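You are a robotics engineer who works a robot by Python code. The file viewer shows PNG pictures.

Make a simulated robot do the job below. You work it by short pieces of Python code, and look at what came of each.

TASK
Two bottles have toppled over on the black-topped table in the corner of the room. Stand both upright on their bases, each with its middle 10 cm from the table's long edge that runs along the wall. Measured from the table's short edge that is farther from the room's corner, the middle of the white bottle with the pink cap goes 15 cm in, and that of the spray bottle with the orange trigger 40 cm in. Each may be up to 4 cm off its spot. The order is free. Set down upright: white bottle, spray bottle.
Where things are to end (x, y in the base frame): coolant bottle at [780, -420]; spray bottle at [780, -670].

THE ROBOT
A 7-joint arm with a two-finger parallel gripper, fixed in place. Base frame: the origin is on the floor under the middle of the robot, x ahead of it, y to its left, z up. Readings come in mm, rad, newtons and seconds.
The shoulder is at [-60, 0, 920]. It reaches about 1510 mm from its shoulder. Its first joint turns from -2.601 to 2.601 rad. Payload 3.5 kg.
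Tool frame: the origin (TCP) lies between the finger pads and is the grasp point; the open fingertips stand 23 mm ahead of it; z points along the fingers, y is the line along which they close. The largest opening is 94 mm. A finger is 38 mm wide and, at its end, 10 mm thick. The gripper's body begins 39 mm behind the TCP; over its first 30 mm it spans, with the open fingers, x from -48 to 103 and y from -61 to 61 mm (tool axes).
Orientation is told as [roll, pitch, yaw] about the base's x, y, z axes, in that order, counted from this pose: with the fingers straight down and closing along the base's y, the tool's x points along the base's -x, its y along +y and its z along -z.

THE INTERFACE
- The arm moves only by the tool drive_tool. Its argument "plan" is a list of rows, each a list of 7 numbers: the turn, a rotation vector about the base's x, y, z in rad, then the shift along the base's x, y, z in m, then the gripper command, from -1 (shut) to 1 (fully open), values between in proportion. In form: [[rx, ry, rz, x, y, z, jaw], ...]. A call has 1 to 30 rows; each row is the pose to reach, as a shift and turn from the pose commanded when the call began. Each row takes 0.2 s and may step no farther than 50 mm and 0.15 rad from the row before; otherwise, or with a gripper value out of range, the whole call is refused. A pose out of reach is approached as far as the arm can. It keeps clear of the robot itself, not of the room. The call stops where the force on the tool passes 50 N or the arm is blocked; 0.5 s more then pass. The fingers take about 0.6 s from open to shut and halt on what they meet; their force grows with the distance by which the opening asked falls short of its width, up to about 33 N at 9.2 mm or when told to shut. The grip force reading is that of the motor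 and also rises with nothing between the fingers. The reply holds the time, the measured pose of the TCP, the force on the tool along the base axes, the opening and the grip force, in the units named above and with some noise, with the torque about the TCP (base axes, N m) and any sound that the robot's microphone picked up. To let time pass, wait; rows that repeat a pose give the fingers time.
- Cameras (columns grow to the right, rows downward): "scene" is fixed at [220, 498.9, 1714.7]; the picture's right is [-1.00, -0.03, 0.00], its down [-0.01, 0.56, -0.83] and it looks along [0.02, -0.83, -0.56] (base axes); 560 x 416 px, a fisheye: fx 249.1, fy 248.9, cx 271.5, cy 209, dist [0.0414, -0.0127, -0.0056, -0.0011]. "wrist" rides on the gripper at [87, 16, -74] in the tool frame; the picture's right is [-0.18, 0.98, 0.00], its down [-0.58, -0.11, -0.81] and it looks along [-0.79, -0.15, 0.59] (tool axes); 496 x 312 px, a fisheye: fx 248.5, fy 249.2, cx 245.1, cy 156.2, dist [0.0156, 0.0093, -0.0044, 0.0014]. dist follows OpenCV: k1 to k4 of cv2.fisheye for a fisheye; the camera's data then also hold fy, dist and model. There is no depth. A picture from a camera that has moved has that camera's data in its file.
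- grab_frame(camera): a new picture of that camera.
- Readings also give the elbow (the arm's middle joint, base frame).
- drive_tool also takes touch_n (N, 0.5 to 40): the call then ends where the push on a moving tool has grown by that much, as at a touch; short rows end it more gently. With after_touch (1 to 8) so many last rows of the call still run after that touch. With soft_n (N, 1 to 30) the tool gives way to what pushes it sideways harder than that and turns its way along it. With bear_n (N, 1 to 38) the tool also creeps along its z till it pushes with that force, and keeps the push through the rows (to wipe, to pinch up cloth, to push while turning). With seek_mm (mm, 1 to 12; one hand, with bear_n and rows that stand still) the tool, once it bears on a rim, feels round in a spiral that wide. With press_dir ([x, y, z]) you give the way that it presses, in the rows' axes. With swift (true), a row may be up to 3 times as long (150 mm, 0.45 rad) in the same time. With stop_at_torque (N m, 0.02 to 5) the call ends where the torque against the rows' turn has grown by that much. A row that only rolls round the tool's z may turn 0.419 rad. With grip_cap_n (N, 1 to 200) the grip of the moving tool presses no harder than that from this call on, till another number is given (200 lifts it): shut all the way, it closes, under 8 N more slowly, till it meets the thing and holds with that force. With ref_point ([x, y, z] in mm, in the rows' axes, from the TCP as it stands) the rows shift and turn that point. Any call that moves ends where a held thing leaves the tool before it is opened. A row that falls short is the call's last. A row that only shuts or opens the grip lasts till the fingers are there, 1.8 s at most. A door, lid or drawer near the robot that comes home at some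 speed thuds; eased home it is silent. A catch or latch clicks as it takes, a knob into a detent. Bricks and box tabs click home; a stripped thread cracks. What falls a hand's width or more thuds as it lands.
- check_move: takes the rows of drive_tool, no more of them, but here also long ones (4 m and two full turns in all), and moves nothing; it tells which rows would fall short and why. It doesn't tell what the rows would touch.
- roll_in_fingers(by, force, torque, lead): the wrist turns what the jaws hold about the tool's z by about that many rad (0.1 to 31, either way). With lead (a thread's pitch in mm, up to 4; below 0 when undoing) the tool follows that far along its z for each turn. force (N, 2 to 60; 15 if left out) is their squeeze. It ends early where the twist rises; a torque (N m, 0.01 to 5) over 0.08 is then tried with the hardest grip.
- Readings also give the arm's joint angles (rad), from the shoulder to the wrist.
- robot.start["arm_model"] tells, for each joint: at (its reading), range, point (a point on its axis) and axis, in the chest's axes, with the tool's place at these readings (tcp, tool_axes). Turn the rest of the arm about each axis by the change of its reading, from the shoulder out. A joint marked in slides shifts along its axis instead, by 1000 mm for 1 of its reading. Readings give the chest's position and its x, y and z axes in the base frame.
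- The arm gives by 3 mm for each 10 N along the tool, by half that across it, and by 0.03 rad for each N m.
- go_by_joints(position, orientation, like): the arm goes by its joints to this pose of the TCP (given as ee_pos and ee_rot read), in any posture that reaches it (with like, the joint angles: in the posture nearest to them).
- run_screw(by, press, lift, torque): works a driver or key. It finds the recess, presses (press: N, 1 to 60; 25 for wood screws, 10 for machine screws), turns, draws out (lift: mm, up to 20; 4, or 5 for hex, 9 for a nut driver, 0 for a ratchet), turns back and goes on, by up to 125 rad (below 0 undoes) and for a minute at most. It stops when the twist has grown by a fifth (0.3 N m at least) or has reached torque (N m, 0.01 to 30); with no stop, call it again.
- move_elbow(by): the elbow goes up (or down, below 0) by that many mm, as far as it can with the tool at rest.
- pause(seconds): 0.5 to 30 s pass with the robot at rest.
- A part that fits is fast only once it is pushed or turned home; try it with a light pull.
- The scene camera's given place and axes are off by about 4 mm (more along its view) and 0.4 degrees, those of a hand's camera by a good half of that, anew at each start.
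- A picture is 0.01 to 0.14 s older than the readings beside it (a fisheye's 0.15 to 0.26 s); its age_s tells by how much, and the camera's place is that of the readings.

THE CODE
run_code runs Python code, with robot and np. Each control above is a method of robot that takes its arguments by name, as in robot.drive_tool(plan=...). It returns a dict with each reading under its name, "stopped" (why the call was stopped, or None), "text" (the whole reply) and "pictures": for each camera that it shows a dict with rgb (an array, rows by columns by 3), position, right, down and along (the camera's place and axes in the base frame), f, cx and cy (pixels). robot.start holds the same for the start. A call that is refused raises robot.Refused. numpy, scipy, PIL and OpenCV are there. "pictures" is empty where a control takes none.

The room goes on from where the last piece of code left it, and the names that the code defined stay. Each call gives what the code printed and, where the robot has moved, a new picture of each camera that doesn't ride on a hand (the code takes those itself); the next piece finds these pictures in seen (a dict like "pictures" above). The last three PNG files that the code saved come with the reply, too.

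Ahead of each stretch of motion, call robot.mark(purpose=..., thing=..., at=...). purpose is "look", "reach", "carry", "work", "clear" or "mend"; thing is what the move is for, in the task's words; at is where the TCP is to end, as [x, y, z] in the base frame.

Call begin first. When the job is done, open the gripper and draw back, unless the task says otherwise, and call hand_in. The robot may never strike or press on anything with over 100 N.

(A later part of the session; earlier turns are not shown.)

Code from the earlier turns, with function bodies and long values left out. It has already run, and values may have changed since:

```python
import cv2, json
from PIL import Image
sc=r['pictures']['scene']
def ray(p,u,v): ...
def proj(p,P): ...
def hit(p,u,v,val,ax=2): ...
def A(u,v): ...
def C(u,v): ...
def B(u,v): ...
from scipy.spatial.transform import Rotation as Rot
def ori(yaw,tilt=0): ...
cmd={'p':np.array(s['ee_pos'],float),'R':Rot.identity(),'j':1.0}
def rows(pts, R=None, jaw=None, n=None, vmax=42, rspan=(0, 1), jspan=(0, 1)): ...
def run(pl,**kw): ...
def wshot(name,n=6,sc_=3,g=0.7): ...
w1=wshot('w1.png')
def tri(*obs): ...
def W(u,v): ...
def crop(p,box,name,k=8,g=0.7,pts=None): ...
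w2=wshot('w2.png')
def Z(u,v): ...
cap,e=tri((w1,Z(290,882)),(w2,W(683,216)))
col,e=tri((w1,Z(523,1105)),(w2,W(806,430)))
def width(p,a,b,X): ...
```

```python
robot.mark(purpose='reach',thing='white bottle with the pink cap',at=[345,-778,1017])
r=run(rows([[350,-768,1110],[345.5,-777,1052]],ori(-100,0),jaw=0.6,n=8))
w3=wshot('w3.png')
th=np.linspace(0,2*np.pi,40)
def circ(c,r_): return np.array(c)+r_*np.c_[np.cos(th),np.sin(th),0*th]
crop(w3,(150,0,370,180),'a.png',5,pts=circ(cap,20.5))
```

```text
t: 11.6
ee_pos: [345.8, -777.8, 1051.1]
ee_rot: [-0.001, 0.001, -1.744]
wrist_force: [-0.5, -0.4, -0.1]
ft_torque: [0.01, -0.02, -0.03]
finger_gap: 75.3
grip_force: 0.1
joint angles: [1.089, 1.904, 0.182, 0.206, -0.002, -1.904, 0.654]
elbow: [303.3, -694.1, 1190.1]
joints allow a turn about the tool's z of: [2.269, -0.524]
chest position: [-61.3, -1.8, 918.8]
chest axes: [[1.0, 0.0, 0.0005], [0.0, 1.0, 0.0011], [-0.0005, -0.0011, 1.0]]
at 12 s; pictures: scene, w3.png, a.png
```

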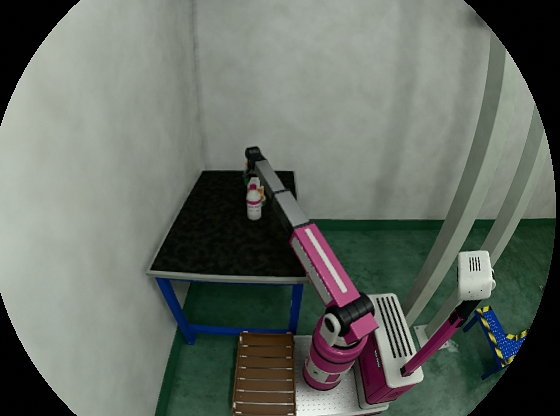

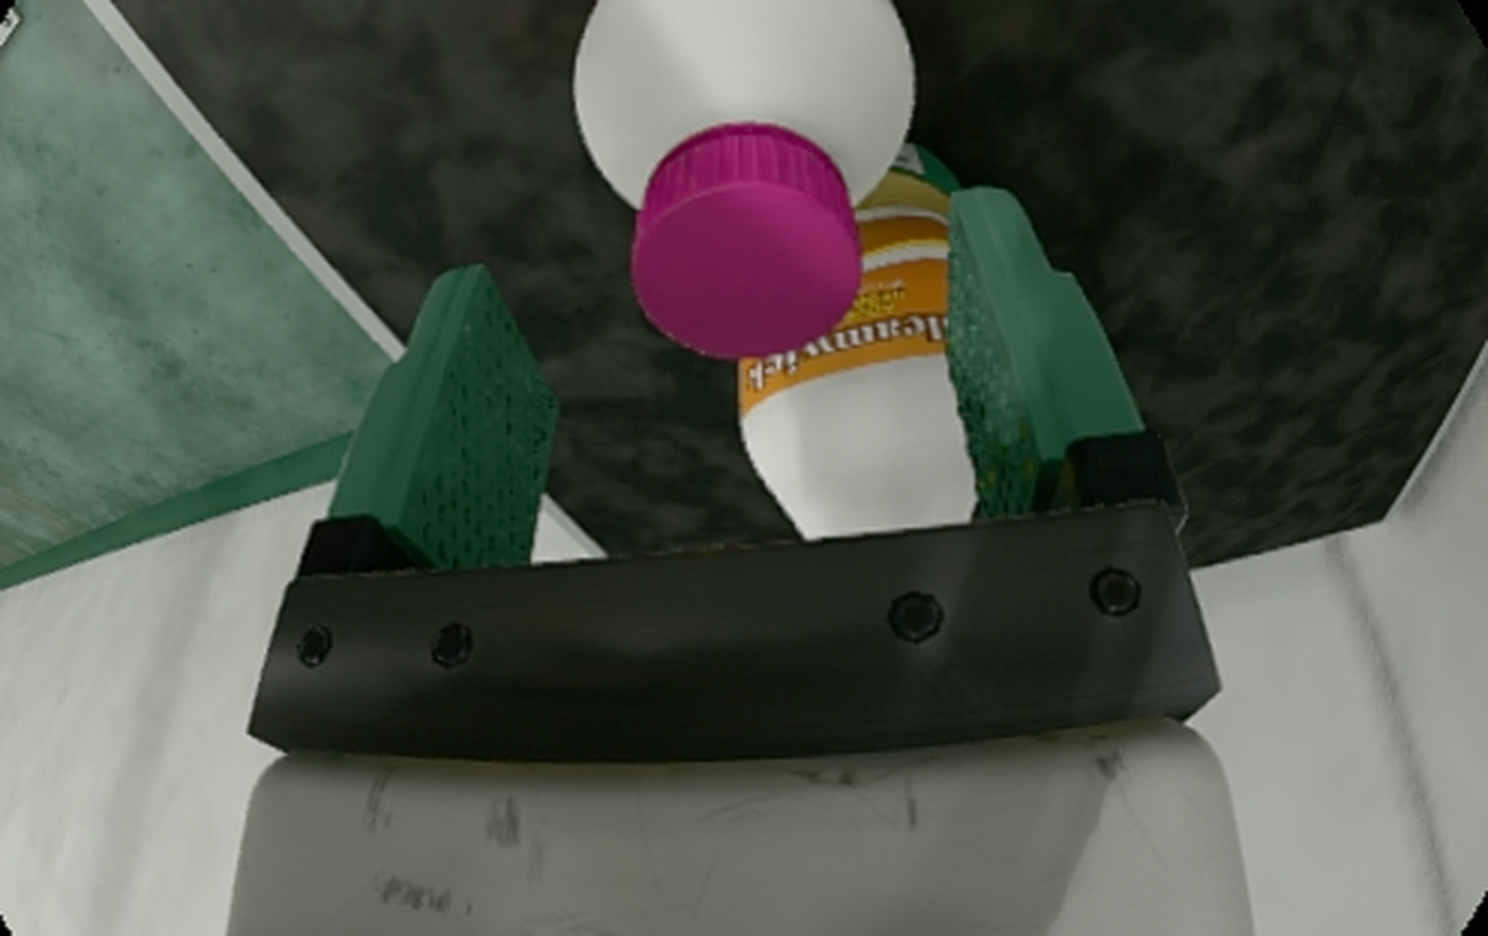

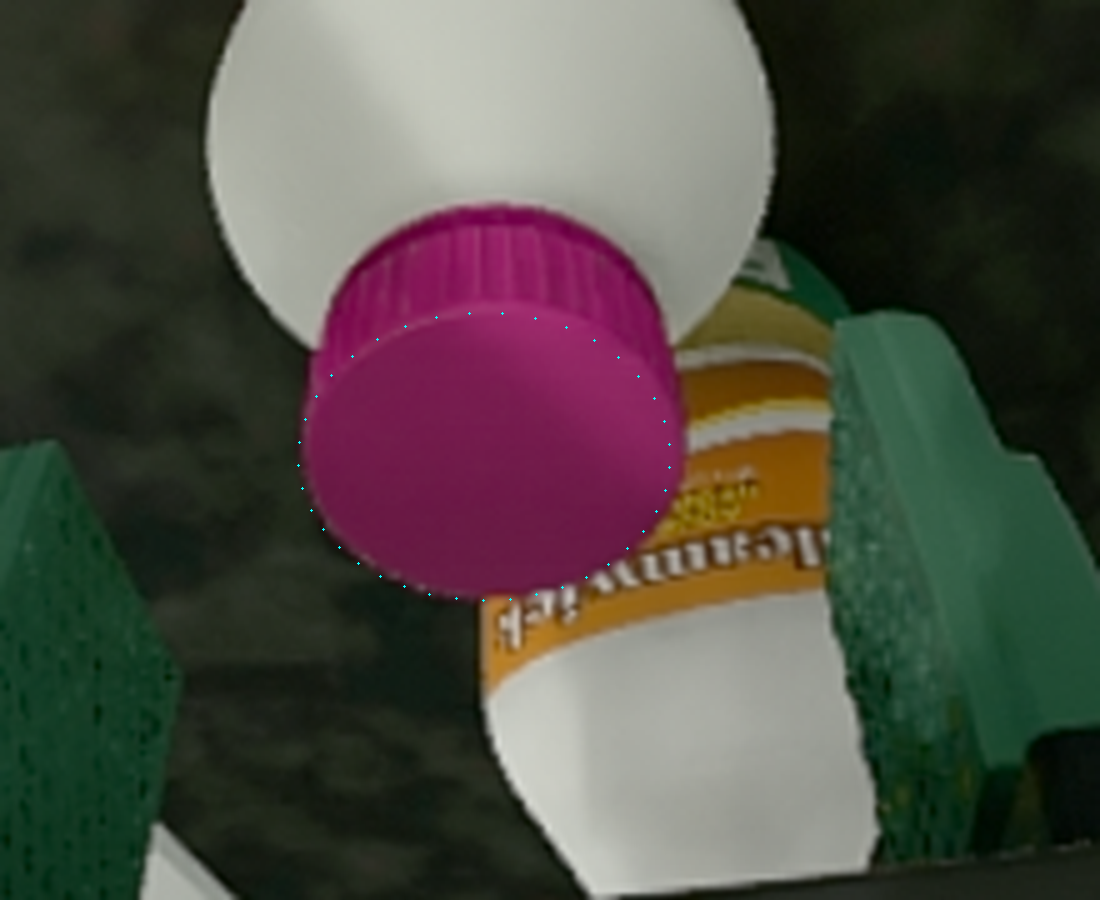

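```python
robot.mark(purpose='reach',thing='white bottle with the pink cap',at=[346,-777,1016])
pl=rows([[346,-776.7,1016.5]],jaw=0.25,n=4)
pl.append(pl[-1][:6]+[-1.0])
r=run(pl); zg=r['ee_pos'][2]
w4=wshot('w4.png',sc_=2)
```

```text
t: 13.7
ee_pos: [346.9, -776.6, 1016.0]
ee_rot: [0.003, 0.007, -1.745]
wrist_force: [0.7, -1.0, 1.0]
ft_torque: [0.02, -0.05, -0.04]
finger_gap: 38.6
grip_force: 32.5
joint angles: [1.089, 1.869, 0.176, 0.201, 0.005, -1.871, 0.658]
elbow: [300.0, -692.9, 1160.5]
joints allow a turn about the tool's z of: [2.269, -3.665]
chest position: [-61.3, -1.7, 918.8]
chest axes: [[1.0, 0.0, 0.0004], [0.0, 1.0, 0.001], [-0.0004, -0.001, 1.0]]
at 14 s; pictures: scene, w4.png
```

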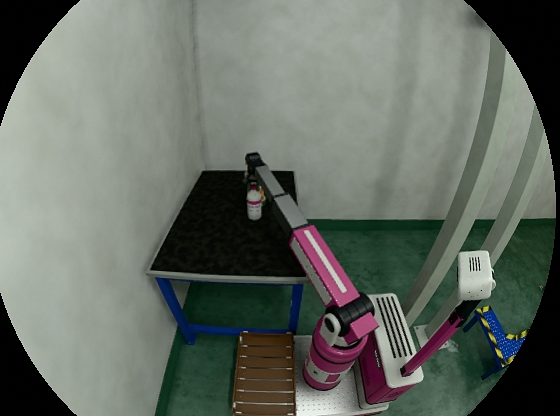

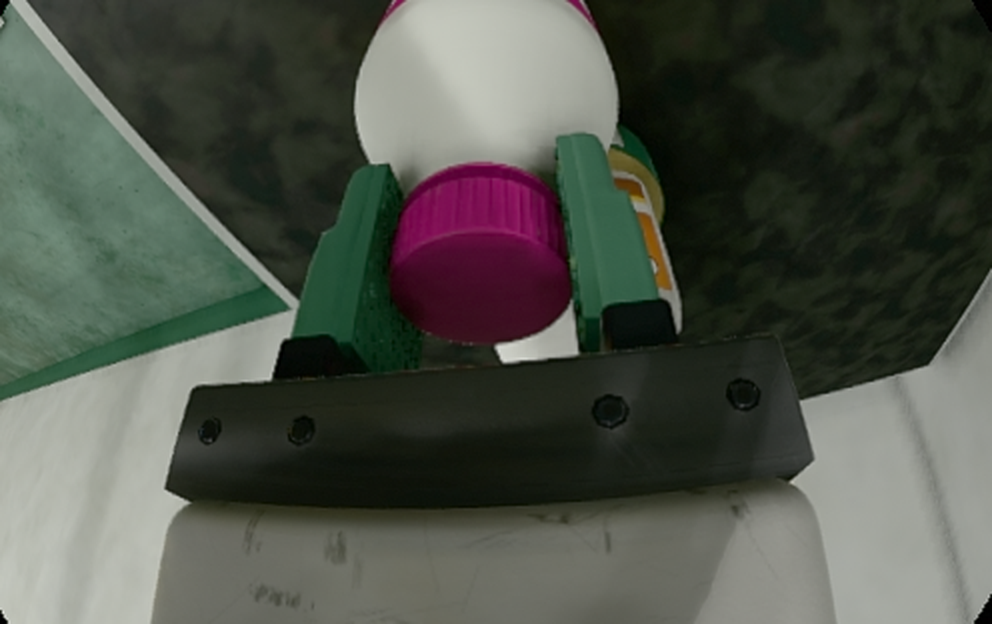

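```python
robot.mark(purpose='carry',thing='white bottle with the pink cap',at=[780,-420,1016])
r=run(rows([[346,-776.7,1045],[356,-766,1058]],n=5))
w5=wshot('w5.png',n=2,sc_=2)
if r['finger_gap']>36 and not r['stopped'] and r['wrist_force'][2]<-1:
    r=run(rows([[600,-570,1075],[780,-420,1075],[780,-420,1030]],ori(-30,0),vmax=38))
    w6=wshot('w6.png',sc_=2)
```

```text
t: 15.2
ee_pos: [355.8, -766.6, 1056.9]
ee_rot: [0.003, 0.005, -1.745]
wrist_force: [-0.4, -0.5, -5.2]
ft_torque: [-0.03, -0.01, 0.01]
finger_gap: 38.3
grip_force: 32.8
joint angles: [1.073, 1.915, 0.182, 0.204, 0.003, -1.915, 0.674]
elbow: [310.7, -682.4, 1195.5]
joints allow a turn about the tool's z of: [2.269, -0.349]
chest position: [-59.9, -0.8, 919.6]
chest axes: [[1.0, 0.0, 0.0004], [0.0, 1.0, 0.0013], [-0.0004, -0.0013, 1.0]]
t: 20.7
ee_pos: [780.6, -419.2, 1030.2]
ee_rot: [0.0, -0.003, -0.528]
wrist_force: [-0.3, -0.3, -4.1]
ft_torque: [0.02, 0.01, 0.0]
finger_gap: 38.3
grip_force: 31.8
joint angles: [0.463, 1.864, 0.209, 0.23, -0.002, -1.862, 0.063]
elbow: [691.9, -377.2, 1174.1]
joints allow a turn about the tool's z of: [2.793, -2.967]
chest position: [-59.9, 0.2, 918.7]
chest axes: [[1.0, 0.0, 0.0001], [0.0, 1.0, 0.0006], [-0.0001, -0.0006, 1.0]]
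at 21 s; pictures: scene, w5.png, w6.png
```

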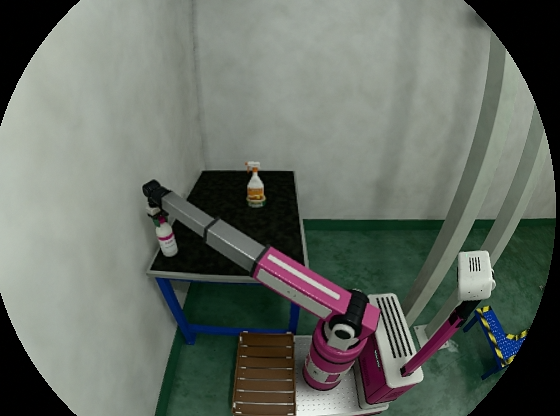

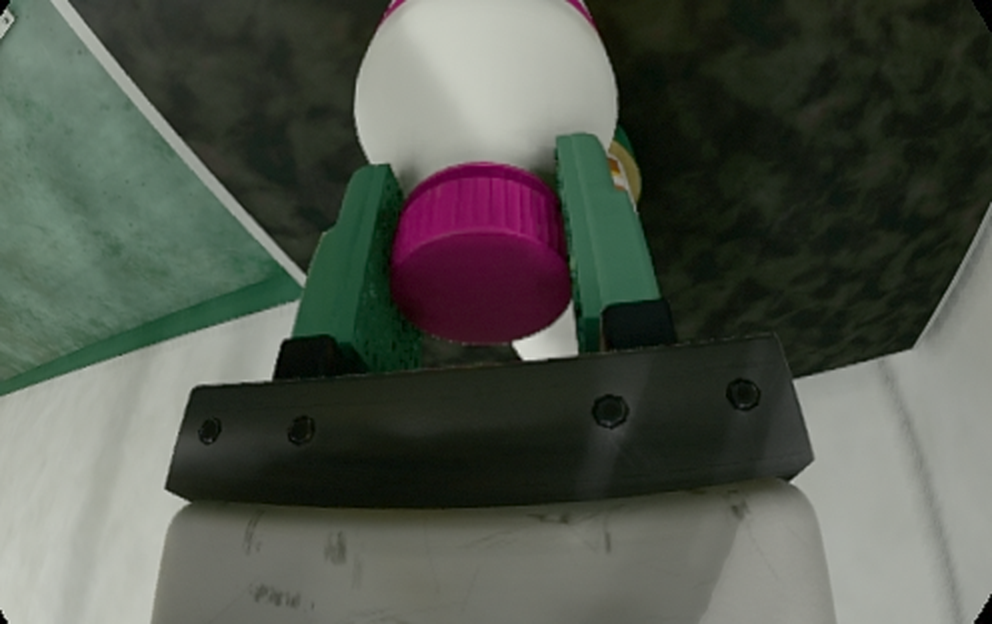

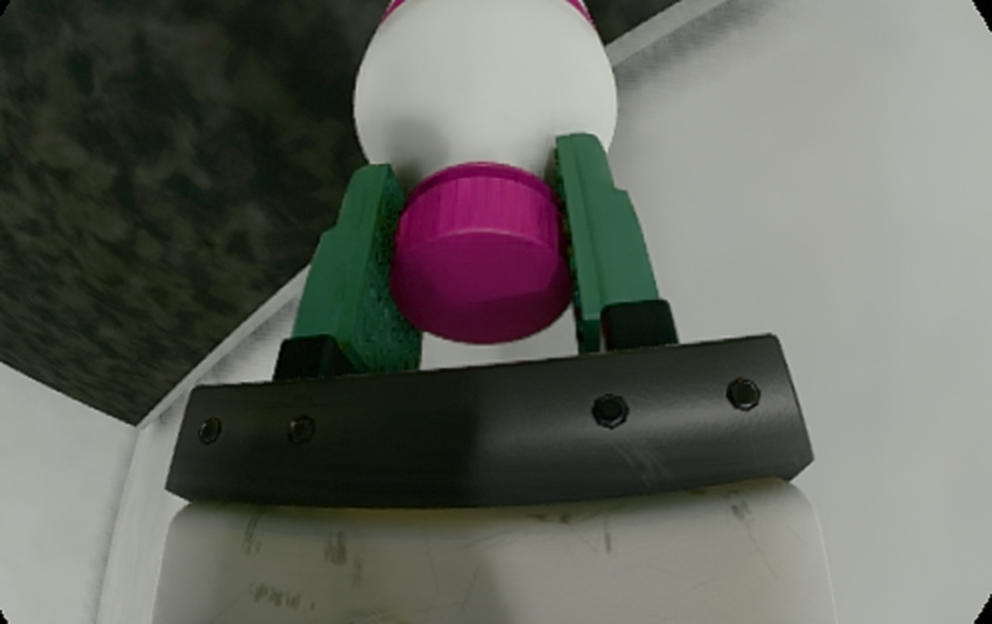

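```python
def W2(u,v): return (u+.5)/2-.5,(v+.5)/2-.5
print('edge',[hit(w6,*W2(*c),791).round() for c in [(720,2),(615,67),(290,300)]])
robot.mark(purpose='carry',thing='white bottle with the pink cap',at=[780,-420,1016])
r=run(rows([[780,-420,1015]],n=6),touch_n=5)
```

```text
edge [array([ 876., -309.,  791.]), array([ 877., -394.,  791.]), array([ 875., -790.,  791.])]
t: 22.3
ee_pos: [781.4, -419.8, 1016.7]
ee_rot: [0.0, -0.004, -0.526]
wrist_force: [0.5, -0.7, -0.9]
ft_torque: [-0.02, 0.01, 0.01]
finger_gap: 38.3
grip_force: 32.0
joint angles: [0.463, 1.85, 0.208, 0.229, -0.002, -1.848, 0.063]
elbow: [691.2, -375.9, 1161.3]
joints allow a turn about the tool's z of: [2.793, -2.967]
chest position: [-59.9, 0.3, 918.7]
chest axes: [[1.0, 0.0, 0.0002], [0.0, 1.0, 0.0006], [-0.0002, -0.0006, 1.0]]
at 22 s; pictures: scene
```

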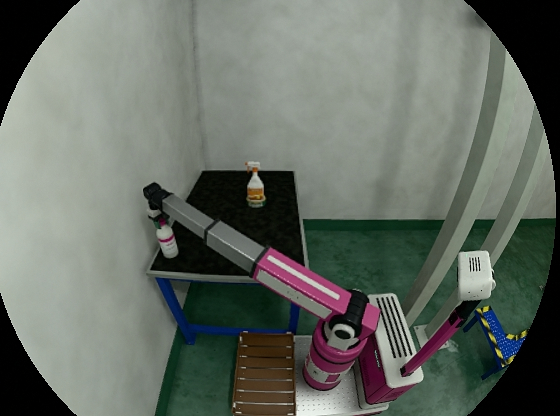

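```python
print('label top w3',[hit(w3,*W(*c),927.8).round(1)[:2] for c in [(741,418),(755,404),(780,391),(820,376),(870,363),(910,356),(945,353)]])
print('label top w2',[hit(w2,*W(*c),927.8).round(1)[:2] for c in [(746,204),(790,196),(830,191),(865,191)]])
def Y(u,v): return 200+(u+.5)/6-.5,(v+.5)/6-.5
print('trig root',tri((w1,Z(650,1165)),(w2,Y(574,915))),'knee',tri((w1,Z(655,1100)),(w2,Y(583,840))))
print('tail',tri((w1,Z(408,1145)),(w2,Y(272,908))))
print('collar',tri((w1,Z(471,1075)),(w2,Y(347,825))),tri((w1,Z(570,1072)),(w2,Y(472,815))))
fr=[robot.grab_frame(camera='scene')['pictures']['scene']['rgb'].astype(float) for _ in range(8)]
s2=dict(sc);s2['rgb']=np.mean(fr,0)
crop(s2,(225,150,285,220),'a.png',14)
```

```text
label top w3 [array([ 295.6, -914.1]), array([ 303.8, -908. ]), array([ 315.6, -904.1]), array([ 332.7, -901.2]), array([ 352.6, -900.7]), array([ 368. , -901.9]), array([ 381.2, -904.7])]
label top w2 [array([ 332.8, -901. ]), array([ 356.7, -903.6]), array([ 377.9, -907.4]), array([ 395.7, -914.4])]
trig root (array([ 385.623, -923.162, 1072.518]), [array([-0. , -0.1]), array([0.1, 0.1])]) knee (array([ 389.866, -920.874, 1054.399]), [array([0.2, 0.2]), array([-0.3, -0.4])])
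tail (array([ 311.502, -915.805, 1059.772]), [array([0.4, 0.3]), array([-0.7, -0.6])])
collar (array([ 330.141, -924.394, 1038.62 ]), [array([0.4, 0.3]), array([-0.7, -0.6])]) (array([ 362.672, -924.242, 1041.907]), [array([0.3, 0.3]), array([-0.5, -0.5])])
at 22 s; pictures: a.png
```

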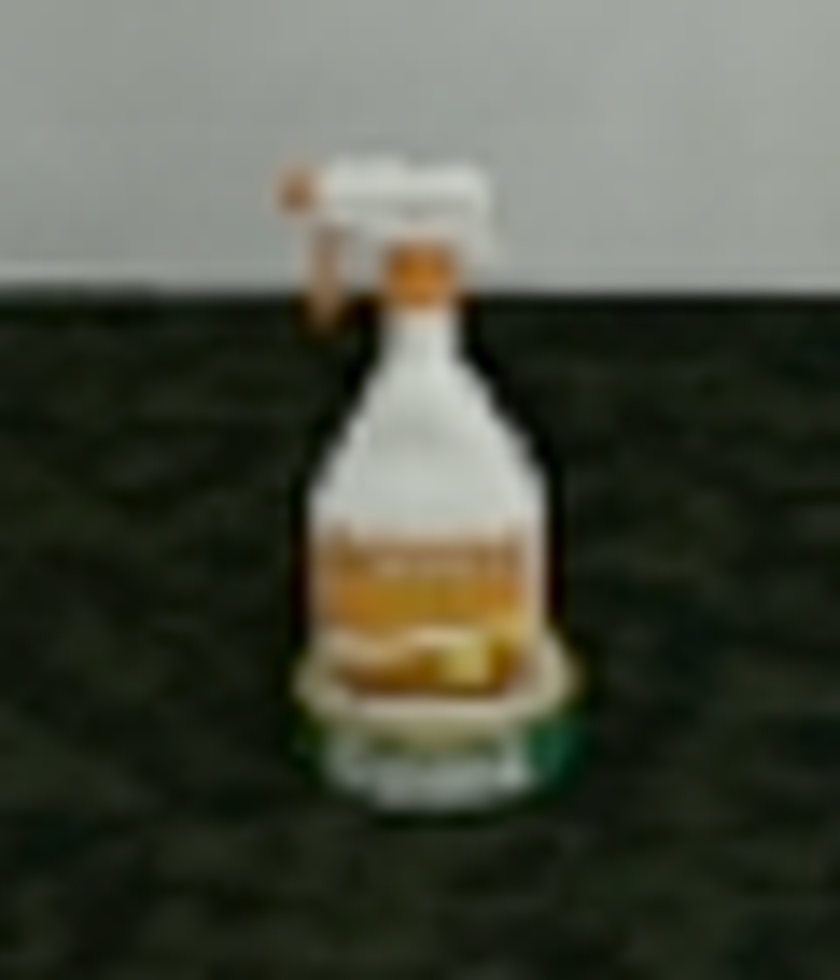

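```python
robot.mark(purpose='clear',thing='white bottle with the pink cap',at=[774,-427,1065])
pl=[[0,0,0,0,0,0,0.6]]; cmd['j']=0.6
pl+=rows([[780,-420,1050],[774,-427,1065]],n=4)
r=run(pl)
w7=wshot('w7.png',n=2,sc_=2)
pl=rows([[730,-480,1160],[400,-865,1200],[345,-927,1150]],ori(0,0))
print(robot.check_move(plan=pl)['text'])
robot.mark(purpose='reach',thing='spray bottle with the orange trigger',at=[346,-927,1092])
r=run(pl)
w8=wshot('w8.png')
```

```text
t: 24.4
ee_pos: [774.0, -426.1, 1066.1]
ee_rot: [0.0, -0.003, -0.526]
wrist_force: [0.5, -0.6, 0.3]
ft_torque: [-0.01, 0.0, 0.02]
finger_gap: 75.5
grip_force: 0.1
joint angles: [0.471, 1.899, 0.215, 0.234, 0.0, -1.897, 0.054]
elbow: [692.7, -381.6, 1205.8]
joints allow a turn about the tool's z of: [2.967, 0.0]
chest position: [-60.0, 0.3, 918.7]
chest axes: [[1.0, 0.0, 0.0002], [0.0, 1.0, 0.0005], [-0.0002, -0.0005, 1.0]]
would fall short: row 2, 3, 4, 5, 6, 7, 8, 9, 10, 11, 12, 13, 14, 15, 16, 17, 18, 19, 20, 21, 22, 23, 24, 25 (row 2: the arm would meet the robot's body; short by 11.0 mm and 0.0 rad; another posture of the arm reaches the last pose)
t: 25.0
ee_pos: [773.7, -426.7, 1066.8]
ee_rot: [0.0, -0.003, -0.526]
wrist_force: [0.8, 0.2, 0.6]
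ft_torque: [-0.01, -0.01, 0.01]
finger_gap: 75.5
grip_force: 0.0
joint angles: [0.473, 1.899, 0.215, 0.234, 0.0, -1.897, 0.054]
elbow: [687.3, -382.5, 1206.1]
out of reach, approached as far as the arm can: row 2 (row 2: the arm would meet the robot's body; short by 12.0 mm and 0.0 rad)
joints allow a turn about the tool's z of: [2.967, 0.0]
chest position: [-60.0, 0.3, 918.7]
chest axes: [[1.0, 0.0, 0.0002], [0.0, 1.0, 0.0005], [-0.0002, -0.0005, 1.0]]
at 25 s; pictures: scene, w7.png, w8.png
```

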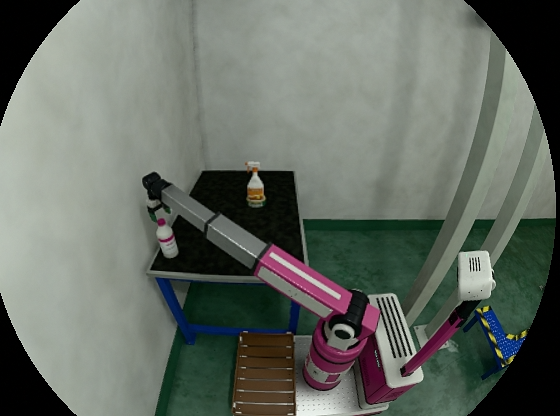

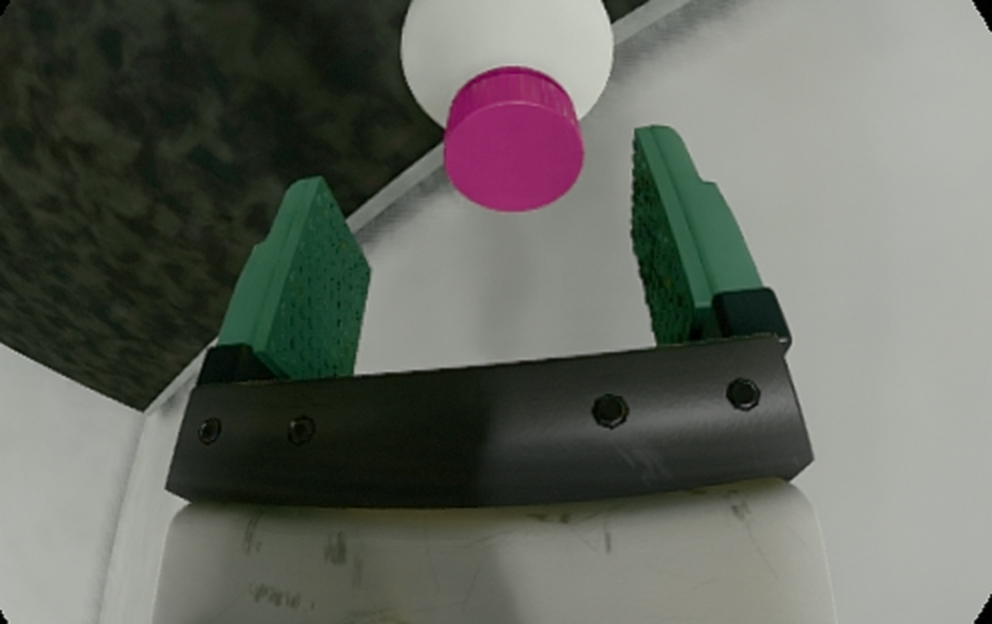

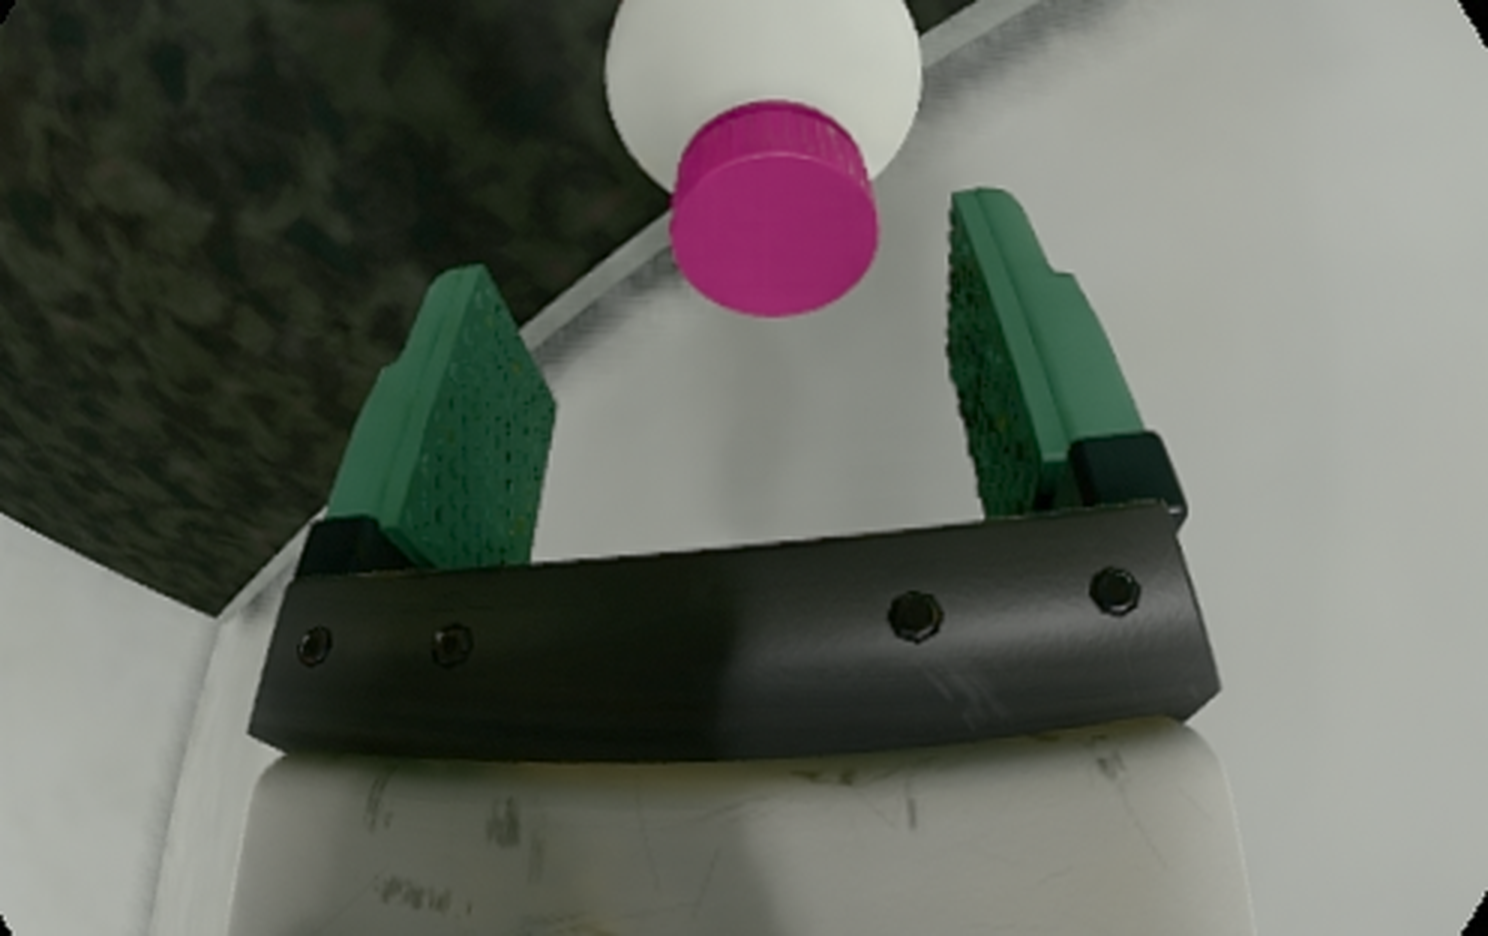

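```python
print(r['stopped'],cmd)
cmd['p']=np.array(r['ee_pos'],float);cmd['R']=ori(-30,0)
def rel(p,R,j=0.6): return [*map(float,(R*cmd['R'].inv()).as_rotvec()),*map(float,(np.array(p)-cmd['p'])/1000),j]
for t in (8,12,16):
    R=ori(0,t)
    pl=rows([[660,-560,1130],[390,-865,1190],[334,-927,1150]],R,rspan=(0,0.6),n=22)
    print(t,robot.check_move(plan=pl+[rel(q,R) for q in ([346,-927,1090],[346,-927,1125],[560,-800,1125],[780,-670,1100],[780,-670,1045],[760,-670,1130],[600,-600,1150])])['text'])
```

```text
None {'p': array([ 345., -927., 1150.]), 'R': Rotation.from_matrix(array([[ 1., -0., -0.],
                            [-0.,  1., -0.],
                            [ 0.,  0.,  1.]])), 'j': 0.6}
8 would fall short: row 1, 2, 3, 4, 5, 6, 7, 8, 9, 10, 11, 12, 13, 14, 15, 16, 17, 18, 19, 20, 21, 22, 23, 24, 25, 26 (row 1: the arm would meet the robot's body; short by 4.0 mm and 0.0 rad; another posture of the arm reaches the last pose)
12 would fall short: row 1, 2, 3, 4, 5, 6, 7, 8, 9, 10, 11, 12, 13, 14, 15, 16, 17, 18, 19, 20, 21, 22, 23 (row 1: the arm would meet the robot's body; short by 4.0 mm and 0.0 rad; another posture of the arm reaches the last pose)
16 every row is in reach
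at 25 s; pictures: scene
```

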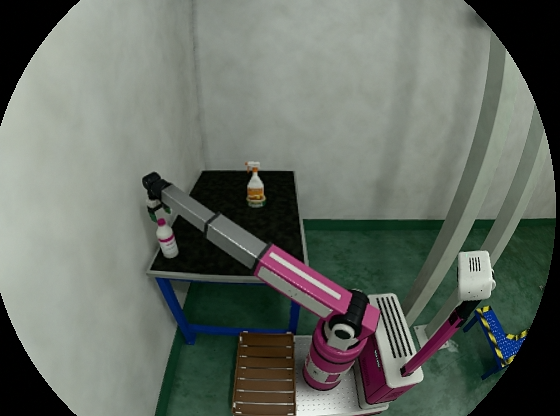

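```python
def go(pl,**kw):
    c=robot.check_move(plan=pl)['text']
    assert c.startswith('every row'),c
    r=run(pl,**kw)
    if 'out of reach' in r['text']:
        cmd['p']=np.array(r['ee_pos'],float);cmd['R']=Rot.from_euler('xyz',r['ee_rot'])
    return r
RS=ori(0,16)
robot.mark(purpose='reach',thing='spray bottle with the orange trigger',at=[346,-927,1092])
r=go(rows([[660,-560,1130],[390,-865,1190],[334,-927,1150]],RS,rspan=(0,0.6),n=22))
w8=wshot('w8.png')
```

```text
t: 30.1
ee_pos: [334.5, -927.0, 1148.8]
ee_rot: [-0.003, -0.279, 0.003]
wrist_force: [1.0, 0.6, -0.5]
ft_torque: [0.02, 0.02, 0.03]
finger_gap: 75.5
grip_force: 0.1
joint angles: [1.211, 1.951, 0.253, 0.271, 0.269, -1.838, -1.127]
elbow: [253.6, -836.5, 1281.1]
joints allow a turn about the tool's z of: [0.873, -1.745]
chest position: [-60.0, -1.4, 918.9]
chest axes: [[1.0, -0.0001, 0.0005], [0.0001, 1.0, 0.0013], [-0.0005, -0.0013, 1.0]]
at 30 s; pictures: scene, w8.png
```

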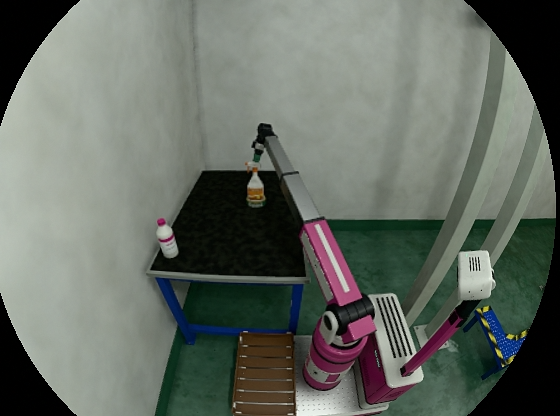

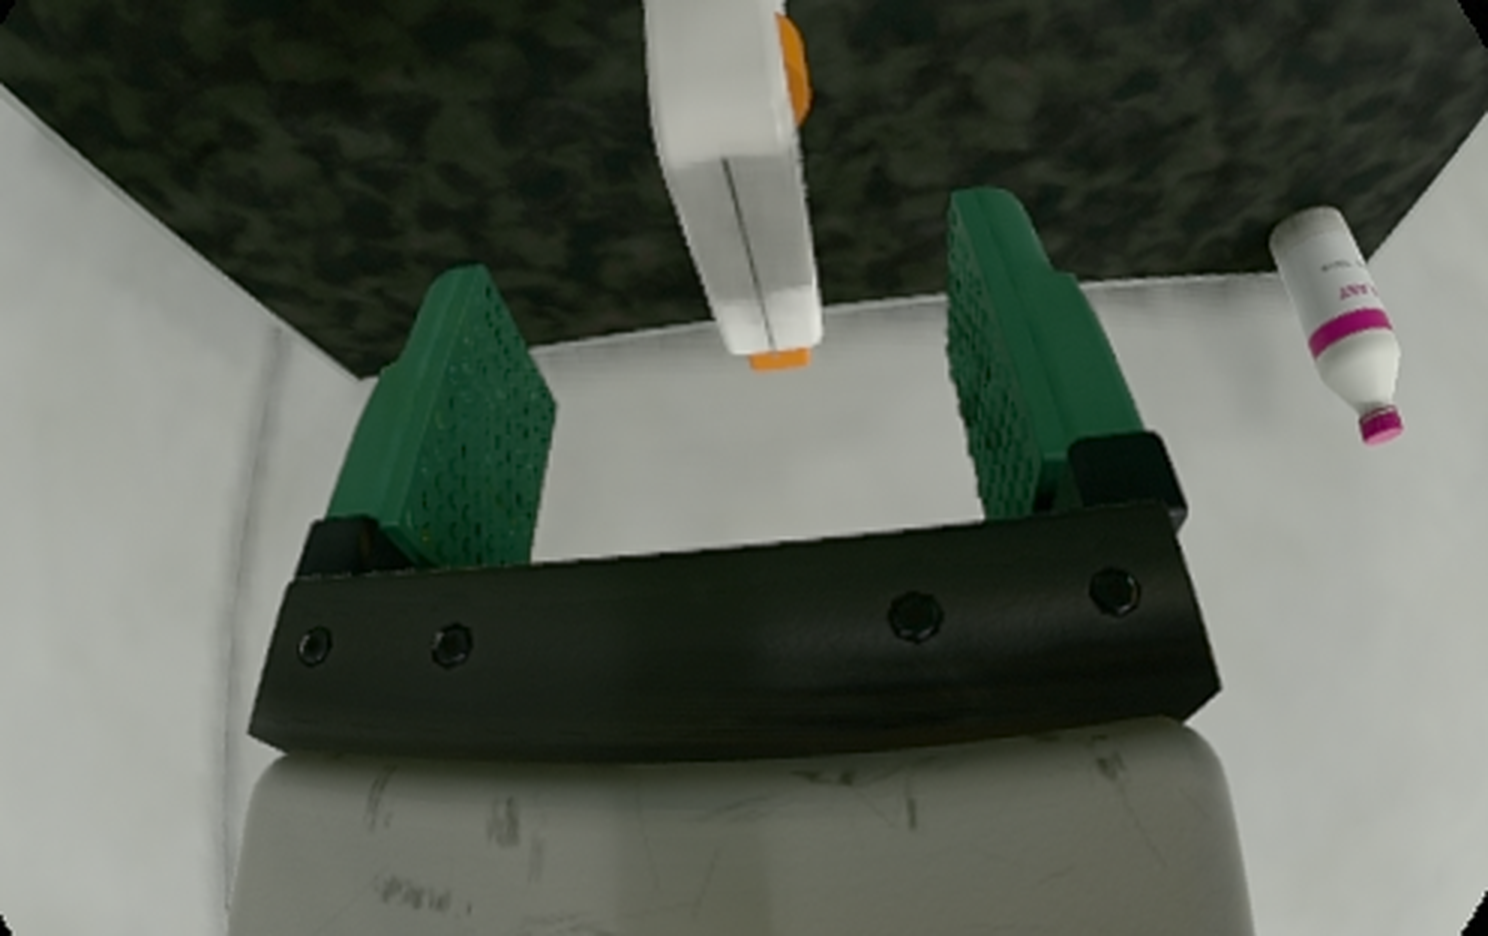

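```python
for z in (1100,1104):
    print(z,[hit(w8,*W(*c),z).round(1)[:2] for c in [(724,158),(766,318),(668,165),(785,152),(720,322),(812,314)]])
print('nozzle',tri((w8,W(809,364)),(w2,Y(668,1028))))
print('white cap',hit(w8,*W(1383,435),1017))
# tin top height: rim points from w1 and w2
from scipy.optimize import least_squares
o=[(w1,Z(*c)) for c in [(450,393),(520,390),(600,402),(660,428),(690,465),(685,500),(660,525)]]+[(w2,Y(*c)) for c in [(385,78),(450,90),(510,125),(548,175),(555,220),(540,260)]]+[(w3,W(*c)) for c in [(890,171),(920,180),(947,196)]]
f=least_squares(lambda x:[np.hypot(*(hit(p,*uv,x[2])[:2]-x[:2]))-x[3] for p,uv in o],[346,-927,830,62]);print(f.x,f.fun)
```

```text
1100 [array([ 326.4, -926.8]), array([ 382.5, -927.3]), array([ 325.8, -937. ]), array([ 327.2, -915.9]), array([ 381.5, -938.5]), array([ 383.3, -916.2])]
1104 [array([ 322.4, -926.2]), array([ 376.1, -926.7]), array([ 321.7, -935.9]), array([ 323.1, -915.8]), array([ 375.2, -937.4]), array([ 376.9, -916. ])]
nozzle (array([ 404.363, -919.112, 1102.762]), [array([-0.1,  0.6]), array([-0.2, -0.3])])
white cap [ 788.611 -411.739 1017.   ]
[ 342.405 -941.515  829.434   68.247] [ 1.734  0.369 -0.698 -0.682 -0.552 -0.957 -2.451 -2.511 -1.375 -1.117
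  0.444  2.094  2.642  0.277  1.057  1.727]
at 30 s; pictures: none, as the robot has not moved
```

```python
robot.mark(purpose='reach',thing='spray bottle with the orange trigger',at=[346,-927,1092])
pl=rows([[345,-926.7,1093]],jaw=-0.05,n=5)
pl.append(pl[-1][:6]+[-1.0])
r=go(pl)
w9=wshot('w9.png',sc_=2)
```

```text
t: 31.9
ee_pos: [344.9, -927.5, 1092.1]
ee_rot: [0.009, -0.282, -0.001]
wrist_force: [-0.3, 1.6, 0.1]
ft_torque: [0.16, 0.0, -0.01]
finger_gap: 24.1
grip_force: 32.7
joint angles: [1.203, 1.899, 0.246, 0.264, 0.271, -1.792, -1.129]
elbow: [265.7, -837.9, 1227.0]
joints allow a turn about the tool's z of: [4.014, -1.745]
chest position: [-59.9, -1.4, 918.9]
chest axes: [[1.0, 0.0, 0.0005], [0.0, 1.0, 0.0013], [-0.0005, -0.0013, 1.0]]
at 32 s; pictures: scene, w9.png
```

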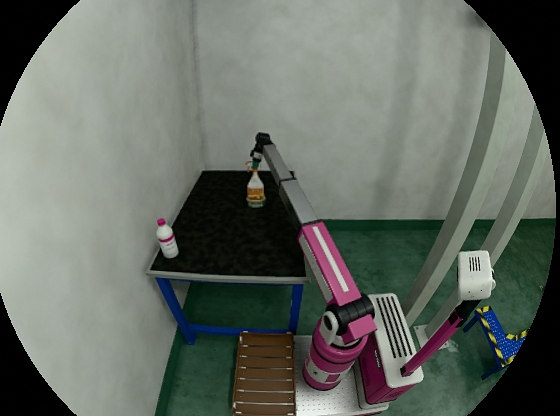

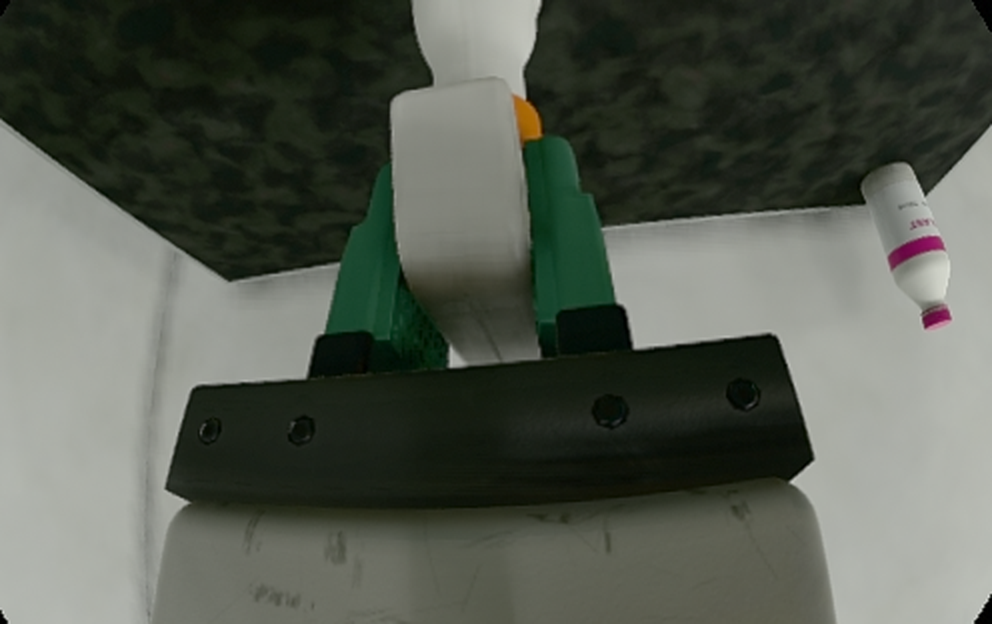

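```python
robot.mark(purpose='carry',thing='spray bottle with the orange trigger',at=[779,-670,1052])
r=go(rows([[345,-927,1123]],n=5))
w10=wshot('w10.png',n=2,sc_=2)
if r['finger_gap']>21 and not r['stopped'] and r['wrist_force'][2]<-1:
    r=go(rows([[560,-800,1130],[779,-670,1120],[779,-670,1072]],vmax=36))
    w11=wshot('w11.png',sc_=2)
def sshot(name,box,k,pts=None):
    p=dict(sc);p['rgb']=np.mean([robot.grab_frame(camera='scene')['pictures']['scene']['rgb'].astype(float) for _ in range(6)][2:],0);crop(p,box,name,k,pts=pts);return p
s3=sshot('a.png',(130,140,330,300),6)
```

```text
t: 33.2
ee_pos: [347.0, -927.2, 1123.3]
ee_rot: [0.003, -0.281, 0.003]
wrist_force: [-0.4, -0.8, -7.8]
ft_torque: [-0.02, 0.02, 0.0]
finger_gap: 24.1
grip_force: 33.8
joint angles: [1.201, 1.927, 0.251, 0.269, 0.269, -1.817, -1.122]
elbow: [262.7, -839.3, 1255.6]
joints allow a turn about the tool's z of: [4.014, -1.745]
chest position: [-59.9, -1.8, 918.8]
chest axes: [[1.0, 0.0, 0.0004], [0.0, 1.0, 0.0017], [-0.0004, -0.0017, 1.0]]
t: 35.6
ee_pos: [539.1, -812.5, 1123.9]
ee_rot: [0.002, -0.28, 0.001]
wrist_force: [0.2, 0.7, -0.3]
ft_torque: [0.03, 0.04, 0.0]
finger_gap: 0.1
grip_force: 22.9
joint angles: [0.974, 1.932, 0.246, 0.262, 0.236, -1.768, -0.909]
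elbow: [439.4, -734.3, 1253.6]
joints allow a turn about the tool's z of: [3.84, -2.094]
chest position: [-59.8, -1.2, 918.9]
chest axes: [[1.0, -0.0005, 0.0003], [0.0005, 1.0, 0.0011], [-0.0003, -0.0011, 1.0]]
stopped in row 11: the held thing left the tool; the commanded pose is now the measured one
at 37 s; pictures: scene, w10.png, w11.png, a.png
```

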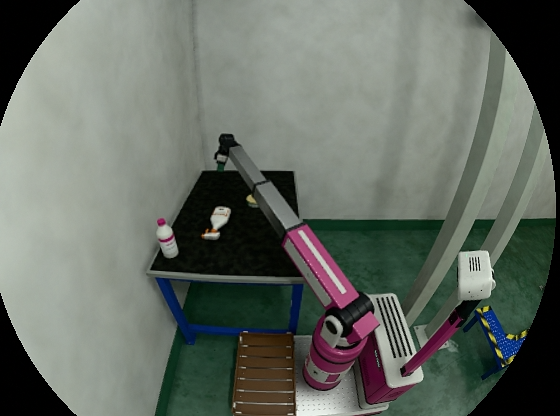

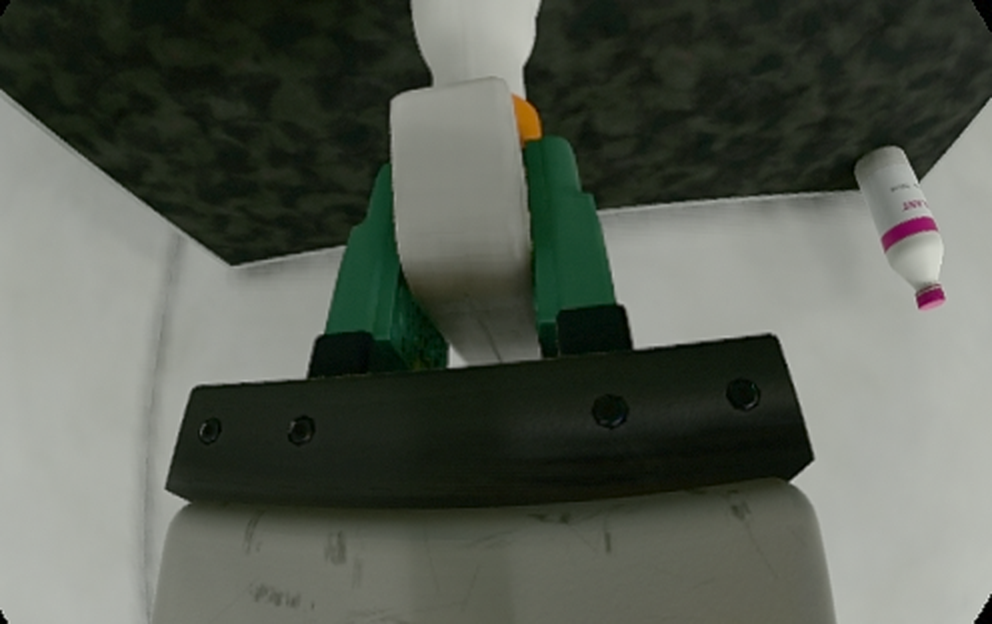

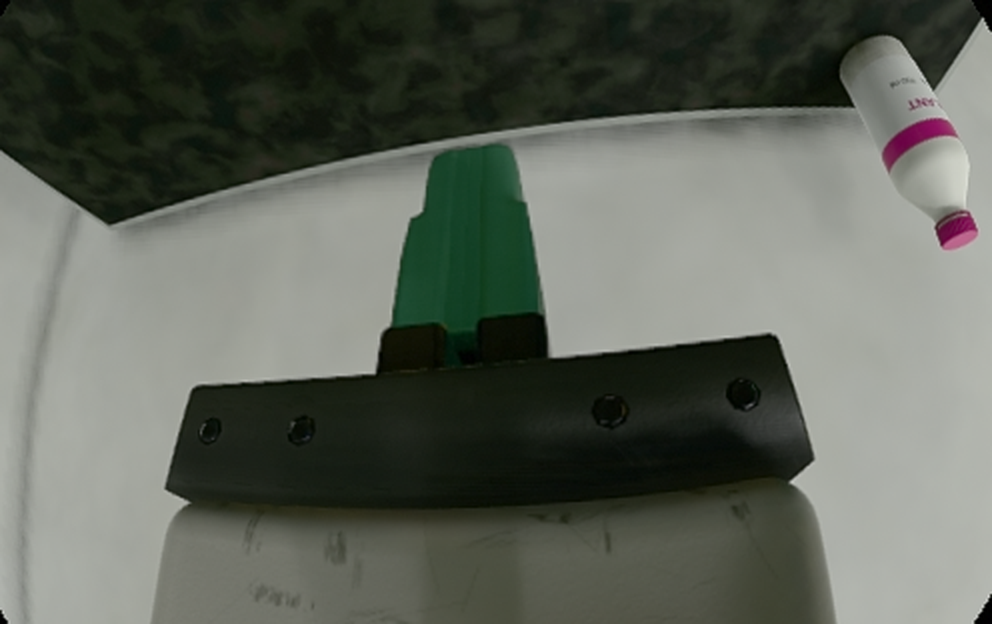

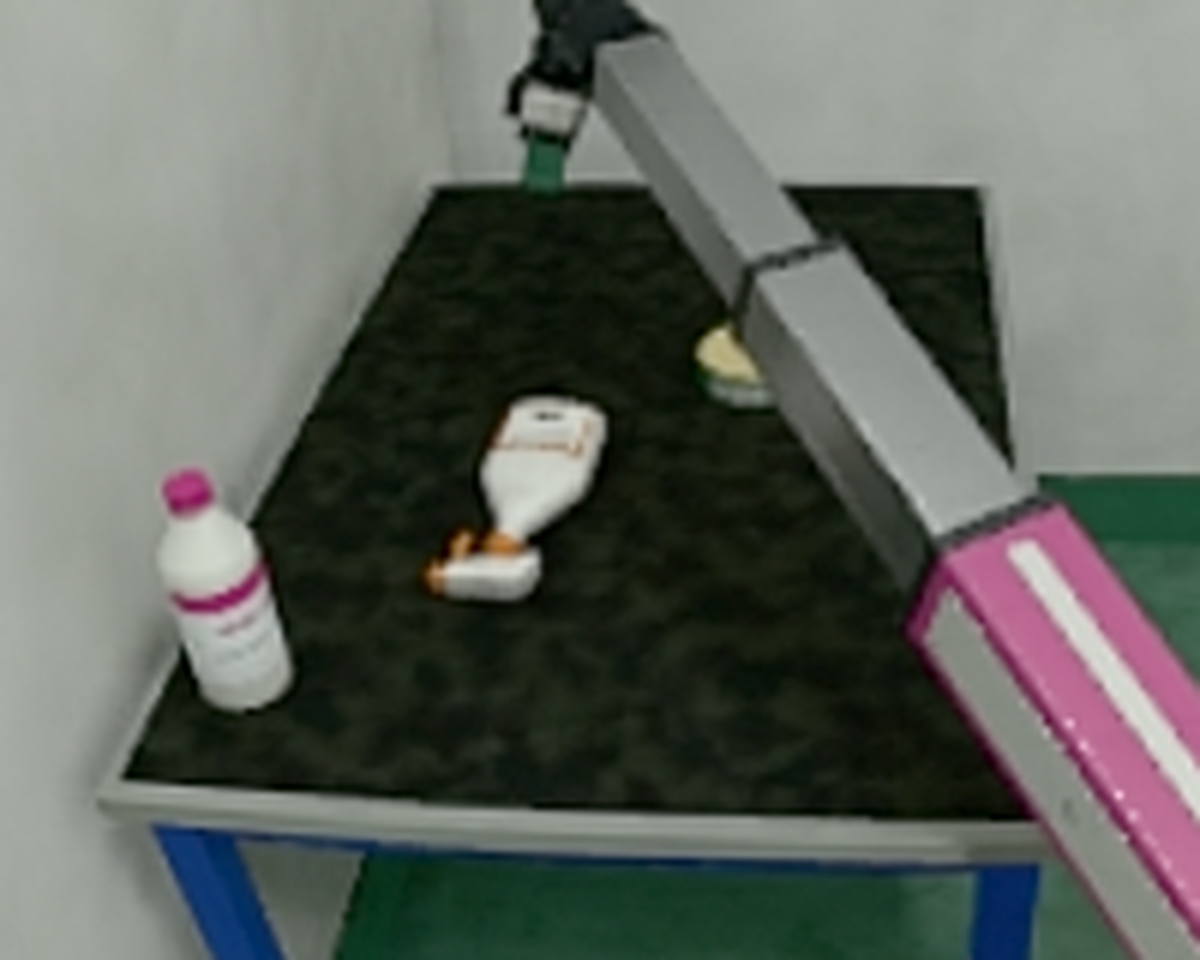

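```python
known=[([346.5,-777.5,1017],C(420,527)),([346.5,-927,1050],C(452,295)),([781,-420,1017],A(187,483)),([389,-927,1031],C(345,352)),([877,-270,795],A(97,795))]
def adj(p,x):
    q=dict(p);Rr=Rot.from_rotvec(x[:3])
    for k in('right','down','along'): q[k]=Rr.apply(p[k])
    q['position']=p['position']+x[3:];return q
f=least_squares(lambda x:np.r_[np.concatenate([proj(adj(sc,x),P)[0]-uv for P,uv in known[:4]])/0.4,x[:3]/0.007,x[3:]/5],np.zeros(6));print(f.x,f.fun)
xs=f.x;s3=adj(s3,xs)
print('corner',hit(s3,*A(97,795),795))
for n,c in dict(collar=(502,545),noz=(433,577),basemid=(560,410),bl=(482,470),br=(598,478),headtop=(487,592)).items(): print(n,hit(s3,*A(*c),823))
# outline of the spray bottle as it stood (plane y=-927)
prof={}
for n,c in dict(neckL=(352,800),neckR=(455,795),neckbL=(345,735),neckbR=(456,730),shL=(310,680),shR=(478,680),colbL=(347,822),colbR=(472,815),coltL=(352,895),coltR=(478,888),trigtip=(558,760),trigin=(568,835),trigout=(600,835),trigroot=(553,935),tail=(255,915),tail2=(275,908),tail3=(335,935)).items():
    prof[n]=hit(w2,*Y(*c),-927,1);print(n,(prof[n]-[346.5,-927,0]).round(1))
for cy in (-927,-932):
    f=least_squares(lambda x:[np.hypot(*(hit(p,*uv,x[0])[:2]-[346,cy]))-x[1] for p,uv in o],[830,62]);print(f.x,f.fun)
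print('base edge',[[hit(p,*uv,z).round(1)[:2] for p,uv in [(w1,Z(450,435)),(w1,Z(560,428)),(w2,Y(385,130)),(w2,Y(450,131)),(w3,W(865,208)),(w3,W(910,206))]] for z in (835,840)])
```

```text
[ 0.004  0.003 -0.009 -2.885  4.347 -0.946] [ 0.456  1.529 -0.473  0.576 -0.601  0.231  0.945 -2.201  0.562  0.44
 -1.312 -0.577  0.869 -0.189]
corner [ 874.405 -265.383  795.   ]
collar [ 568.524 -590.713  823.   ]
noz [ 625.515 -540.244  823.   ]
basemid [ 552.992 -824.764  823.   ]
bl [ 615.313 -712.139  823.   ]
br [ 491.507 -701.829  823.   ]
headtop [ 568.582 -521.216  823.   ]
neckL [ -14.2    0.  1032.3]
neckR [  12.6    0.  1035.8]
neckbL [ -14.6    0.  1014.1]
neckbR [  14.7    0.  1018.5]
shL [-22.8   0.  996.4]
shR [  22.     0.  1005.9]
colbL [ -16.     0.  1037.9]
colbR [  16.4    0.  1041.9]
coltL [ -16.3    0.  1057.4]
coltR [  15.8    0.  1060.8]
trigtip [  39.6    0.  1031.4]
trigin [  39.6    0.  1051.1]
trigout [  47.4    0.  1052.5]
trigroot [  32.9    0.  1075.4]
tail [ -42.4    0.  1058.4]
tail2 [ -36.9    0.  1057.4]
tail3 [ -21.6    0.  1067. ]
[838.624  65.317] [ 4.412  3.691  3.086  3.106  2.775  1.637 -0.572 -6.107 -4.412 -2.92
  0.357  3.508  5.404 -6.071 -4.761 -3.134]
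[835.308  65.327] [ 4.019  2.706  1.603  1.472  1.373  0.743 -0.908 -4.605 -3.398 -2.548
  0.112  2.882  4.542 -3.638 -2.735 -1.621]
base edge [[array([ 347. , -888.2]), array([ 380.7, -900.4]), array([ 369.1, -899.4]), array([ 387.2, -906.7]), array([ 363.2, -896.2]), array([ 383.6, -901.4])], [array([ 350.3, -880.3]), array([ 383.5, -892.3]), array([ 370. , -894.6]), array([ 387.7, -901.8]), array([ 363.4, -892.7]), array([ 383.5, -897.8])]]
at 37 s; pictures: none, as the robot has not moved
```

```python
robot.mark(purpose='mend',thing='spray bottle with the orange trigger',at=[568,-595,829])
r=go(rows([[550,-720,1040],[562,-640,935]],ori(85,0),jaw=-0.06))
w12=wshot('w12.png')
```

```text
t: 41.0
ee_pos: [563.0, -639.4, 934.2]
ee_rot: [-0.001, 0.0, 1.482]
wrist_force: [-0.3, -0.7, 0.9]
ft_torque: [-0.01, 0.01, -0.04]
finger_gap: 43.2
grip_force: 0.1
joint angles: [0.799, 1.778, 0.178, 0.194, 0.0, -1.777, -2.281]
elbow: [494.5, -570.5, 1087.3]
joints allow a turn about the tool's z of: [5.236, -0.698]
chest position: [-59.8, -1.0, 918.9]
chest axes: [[1.0, 0.0, 0.0003], [0.0, 1.0, 0.0009], [-0.0003, -0.0009, 1.0]]
at 41 s; pictures: scene, w12.png
```

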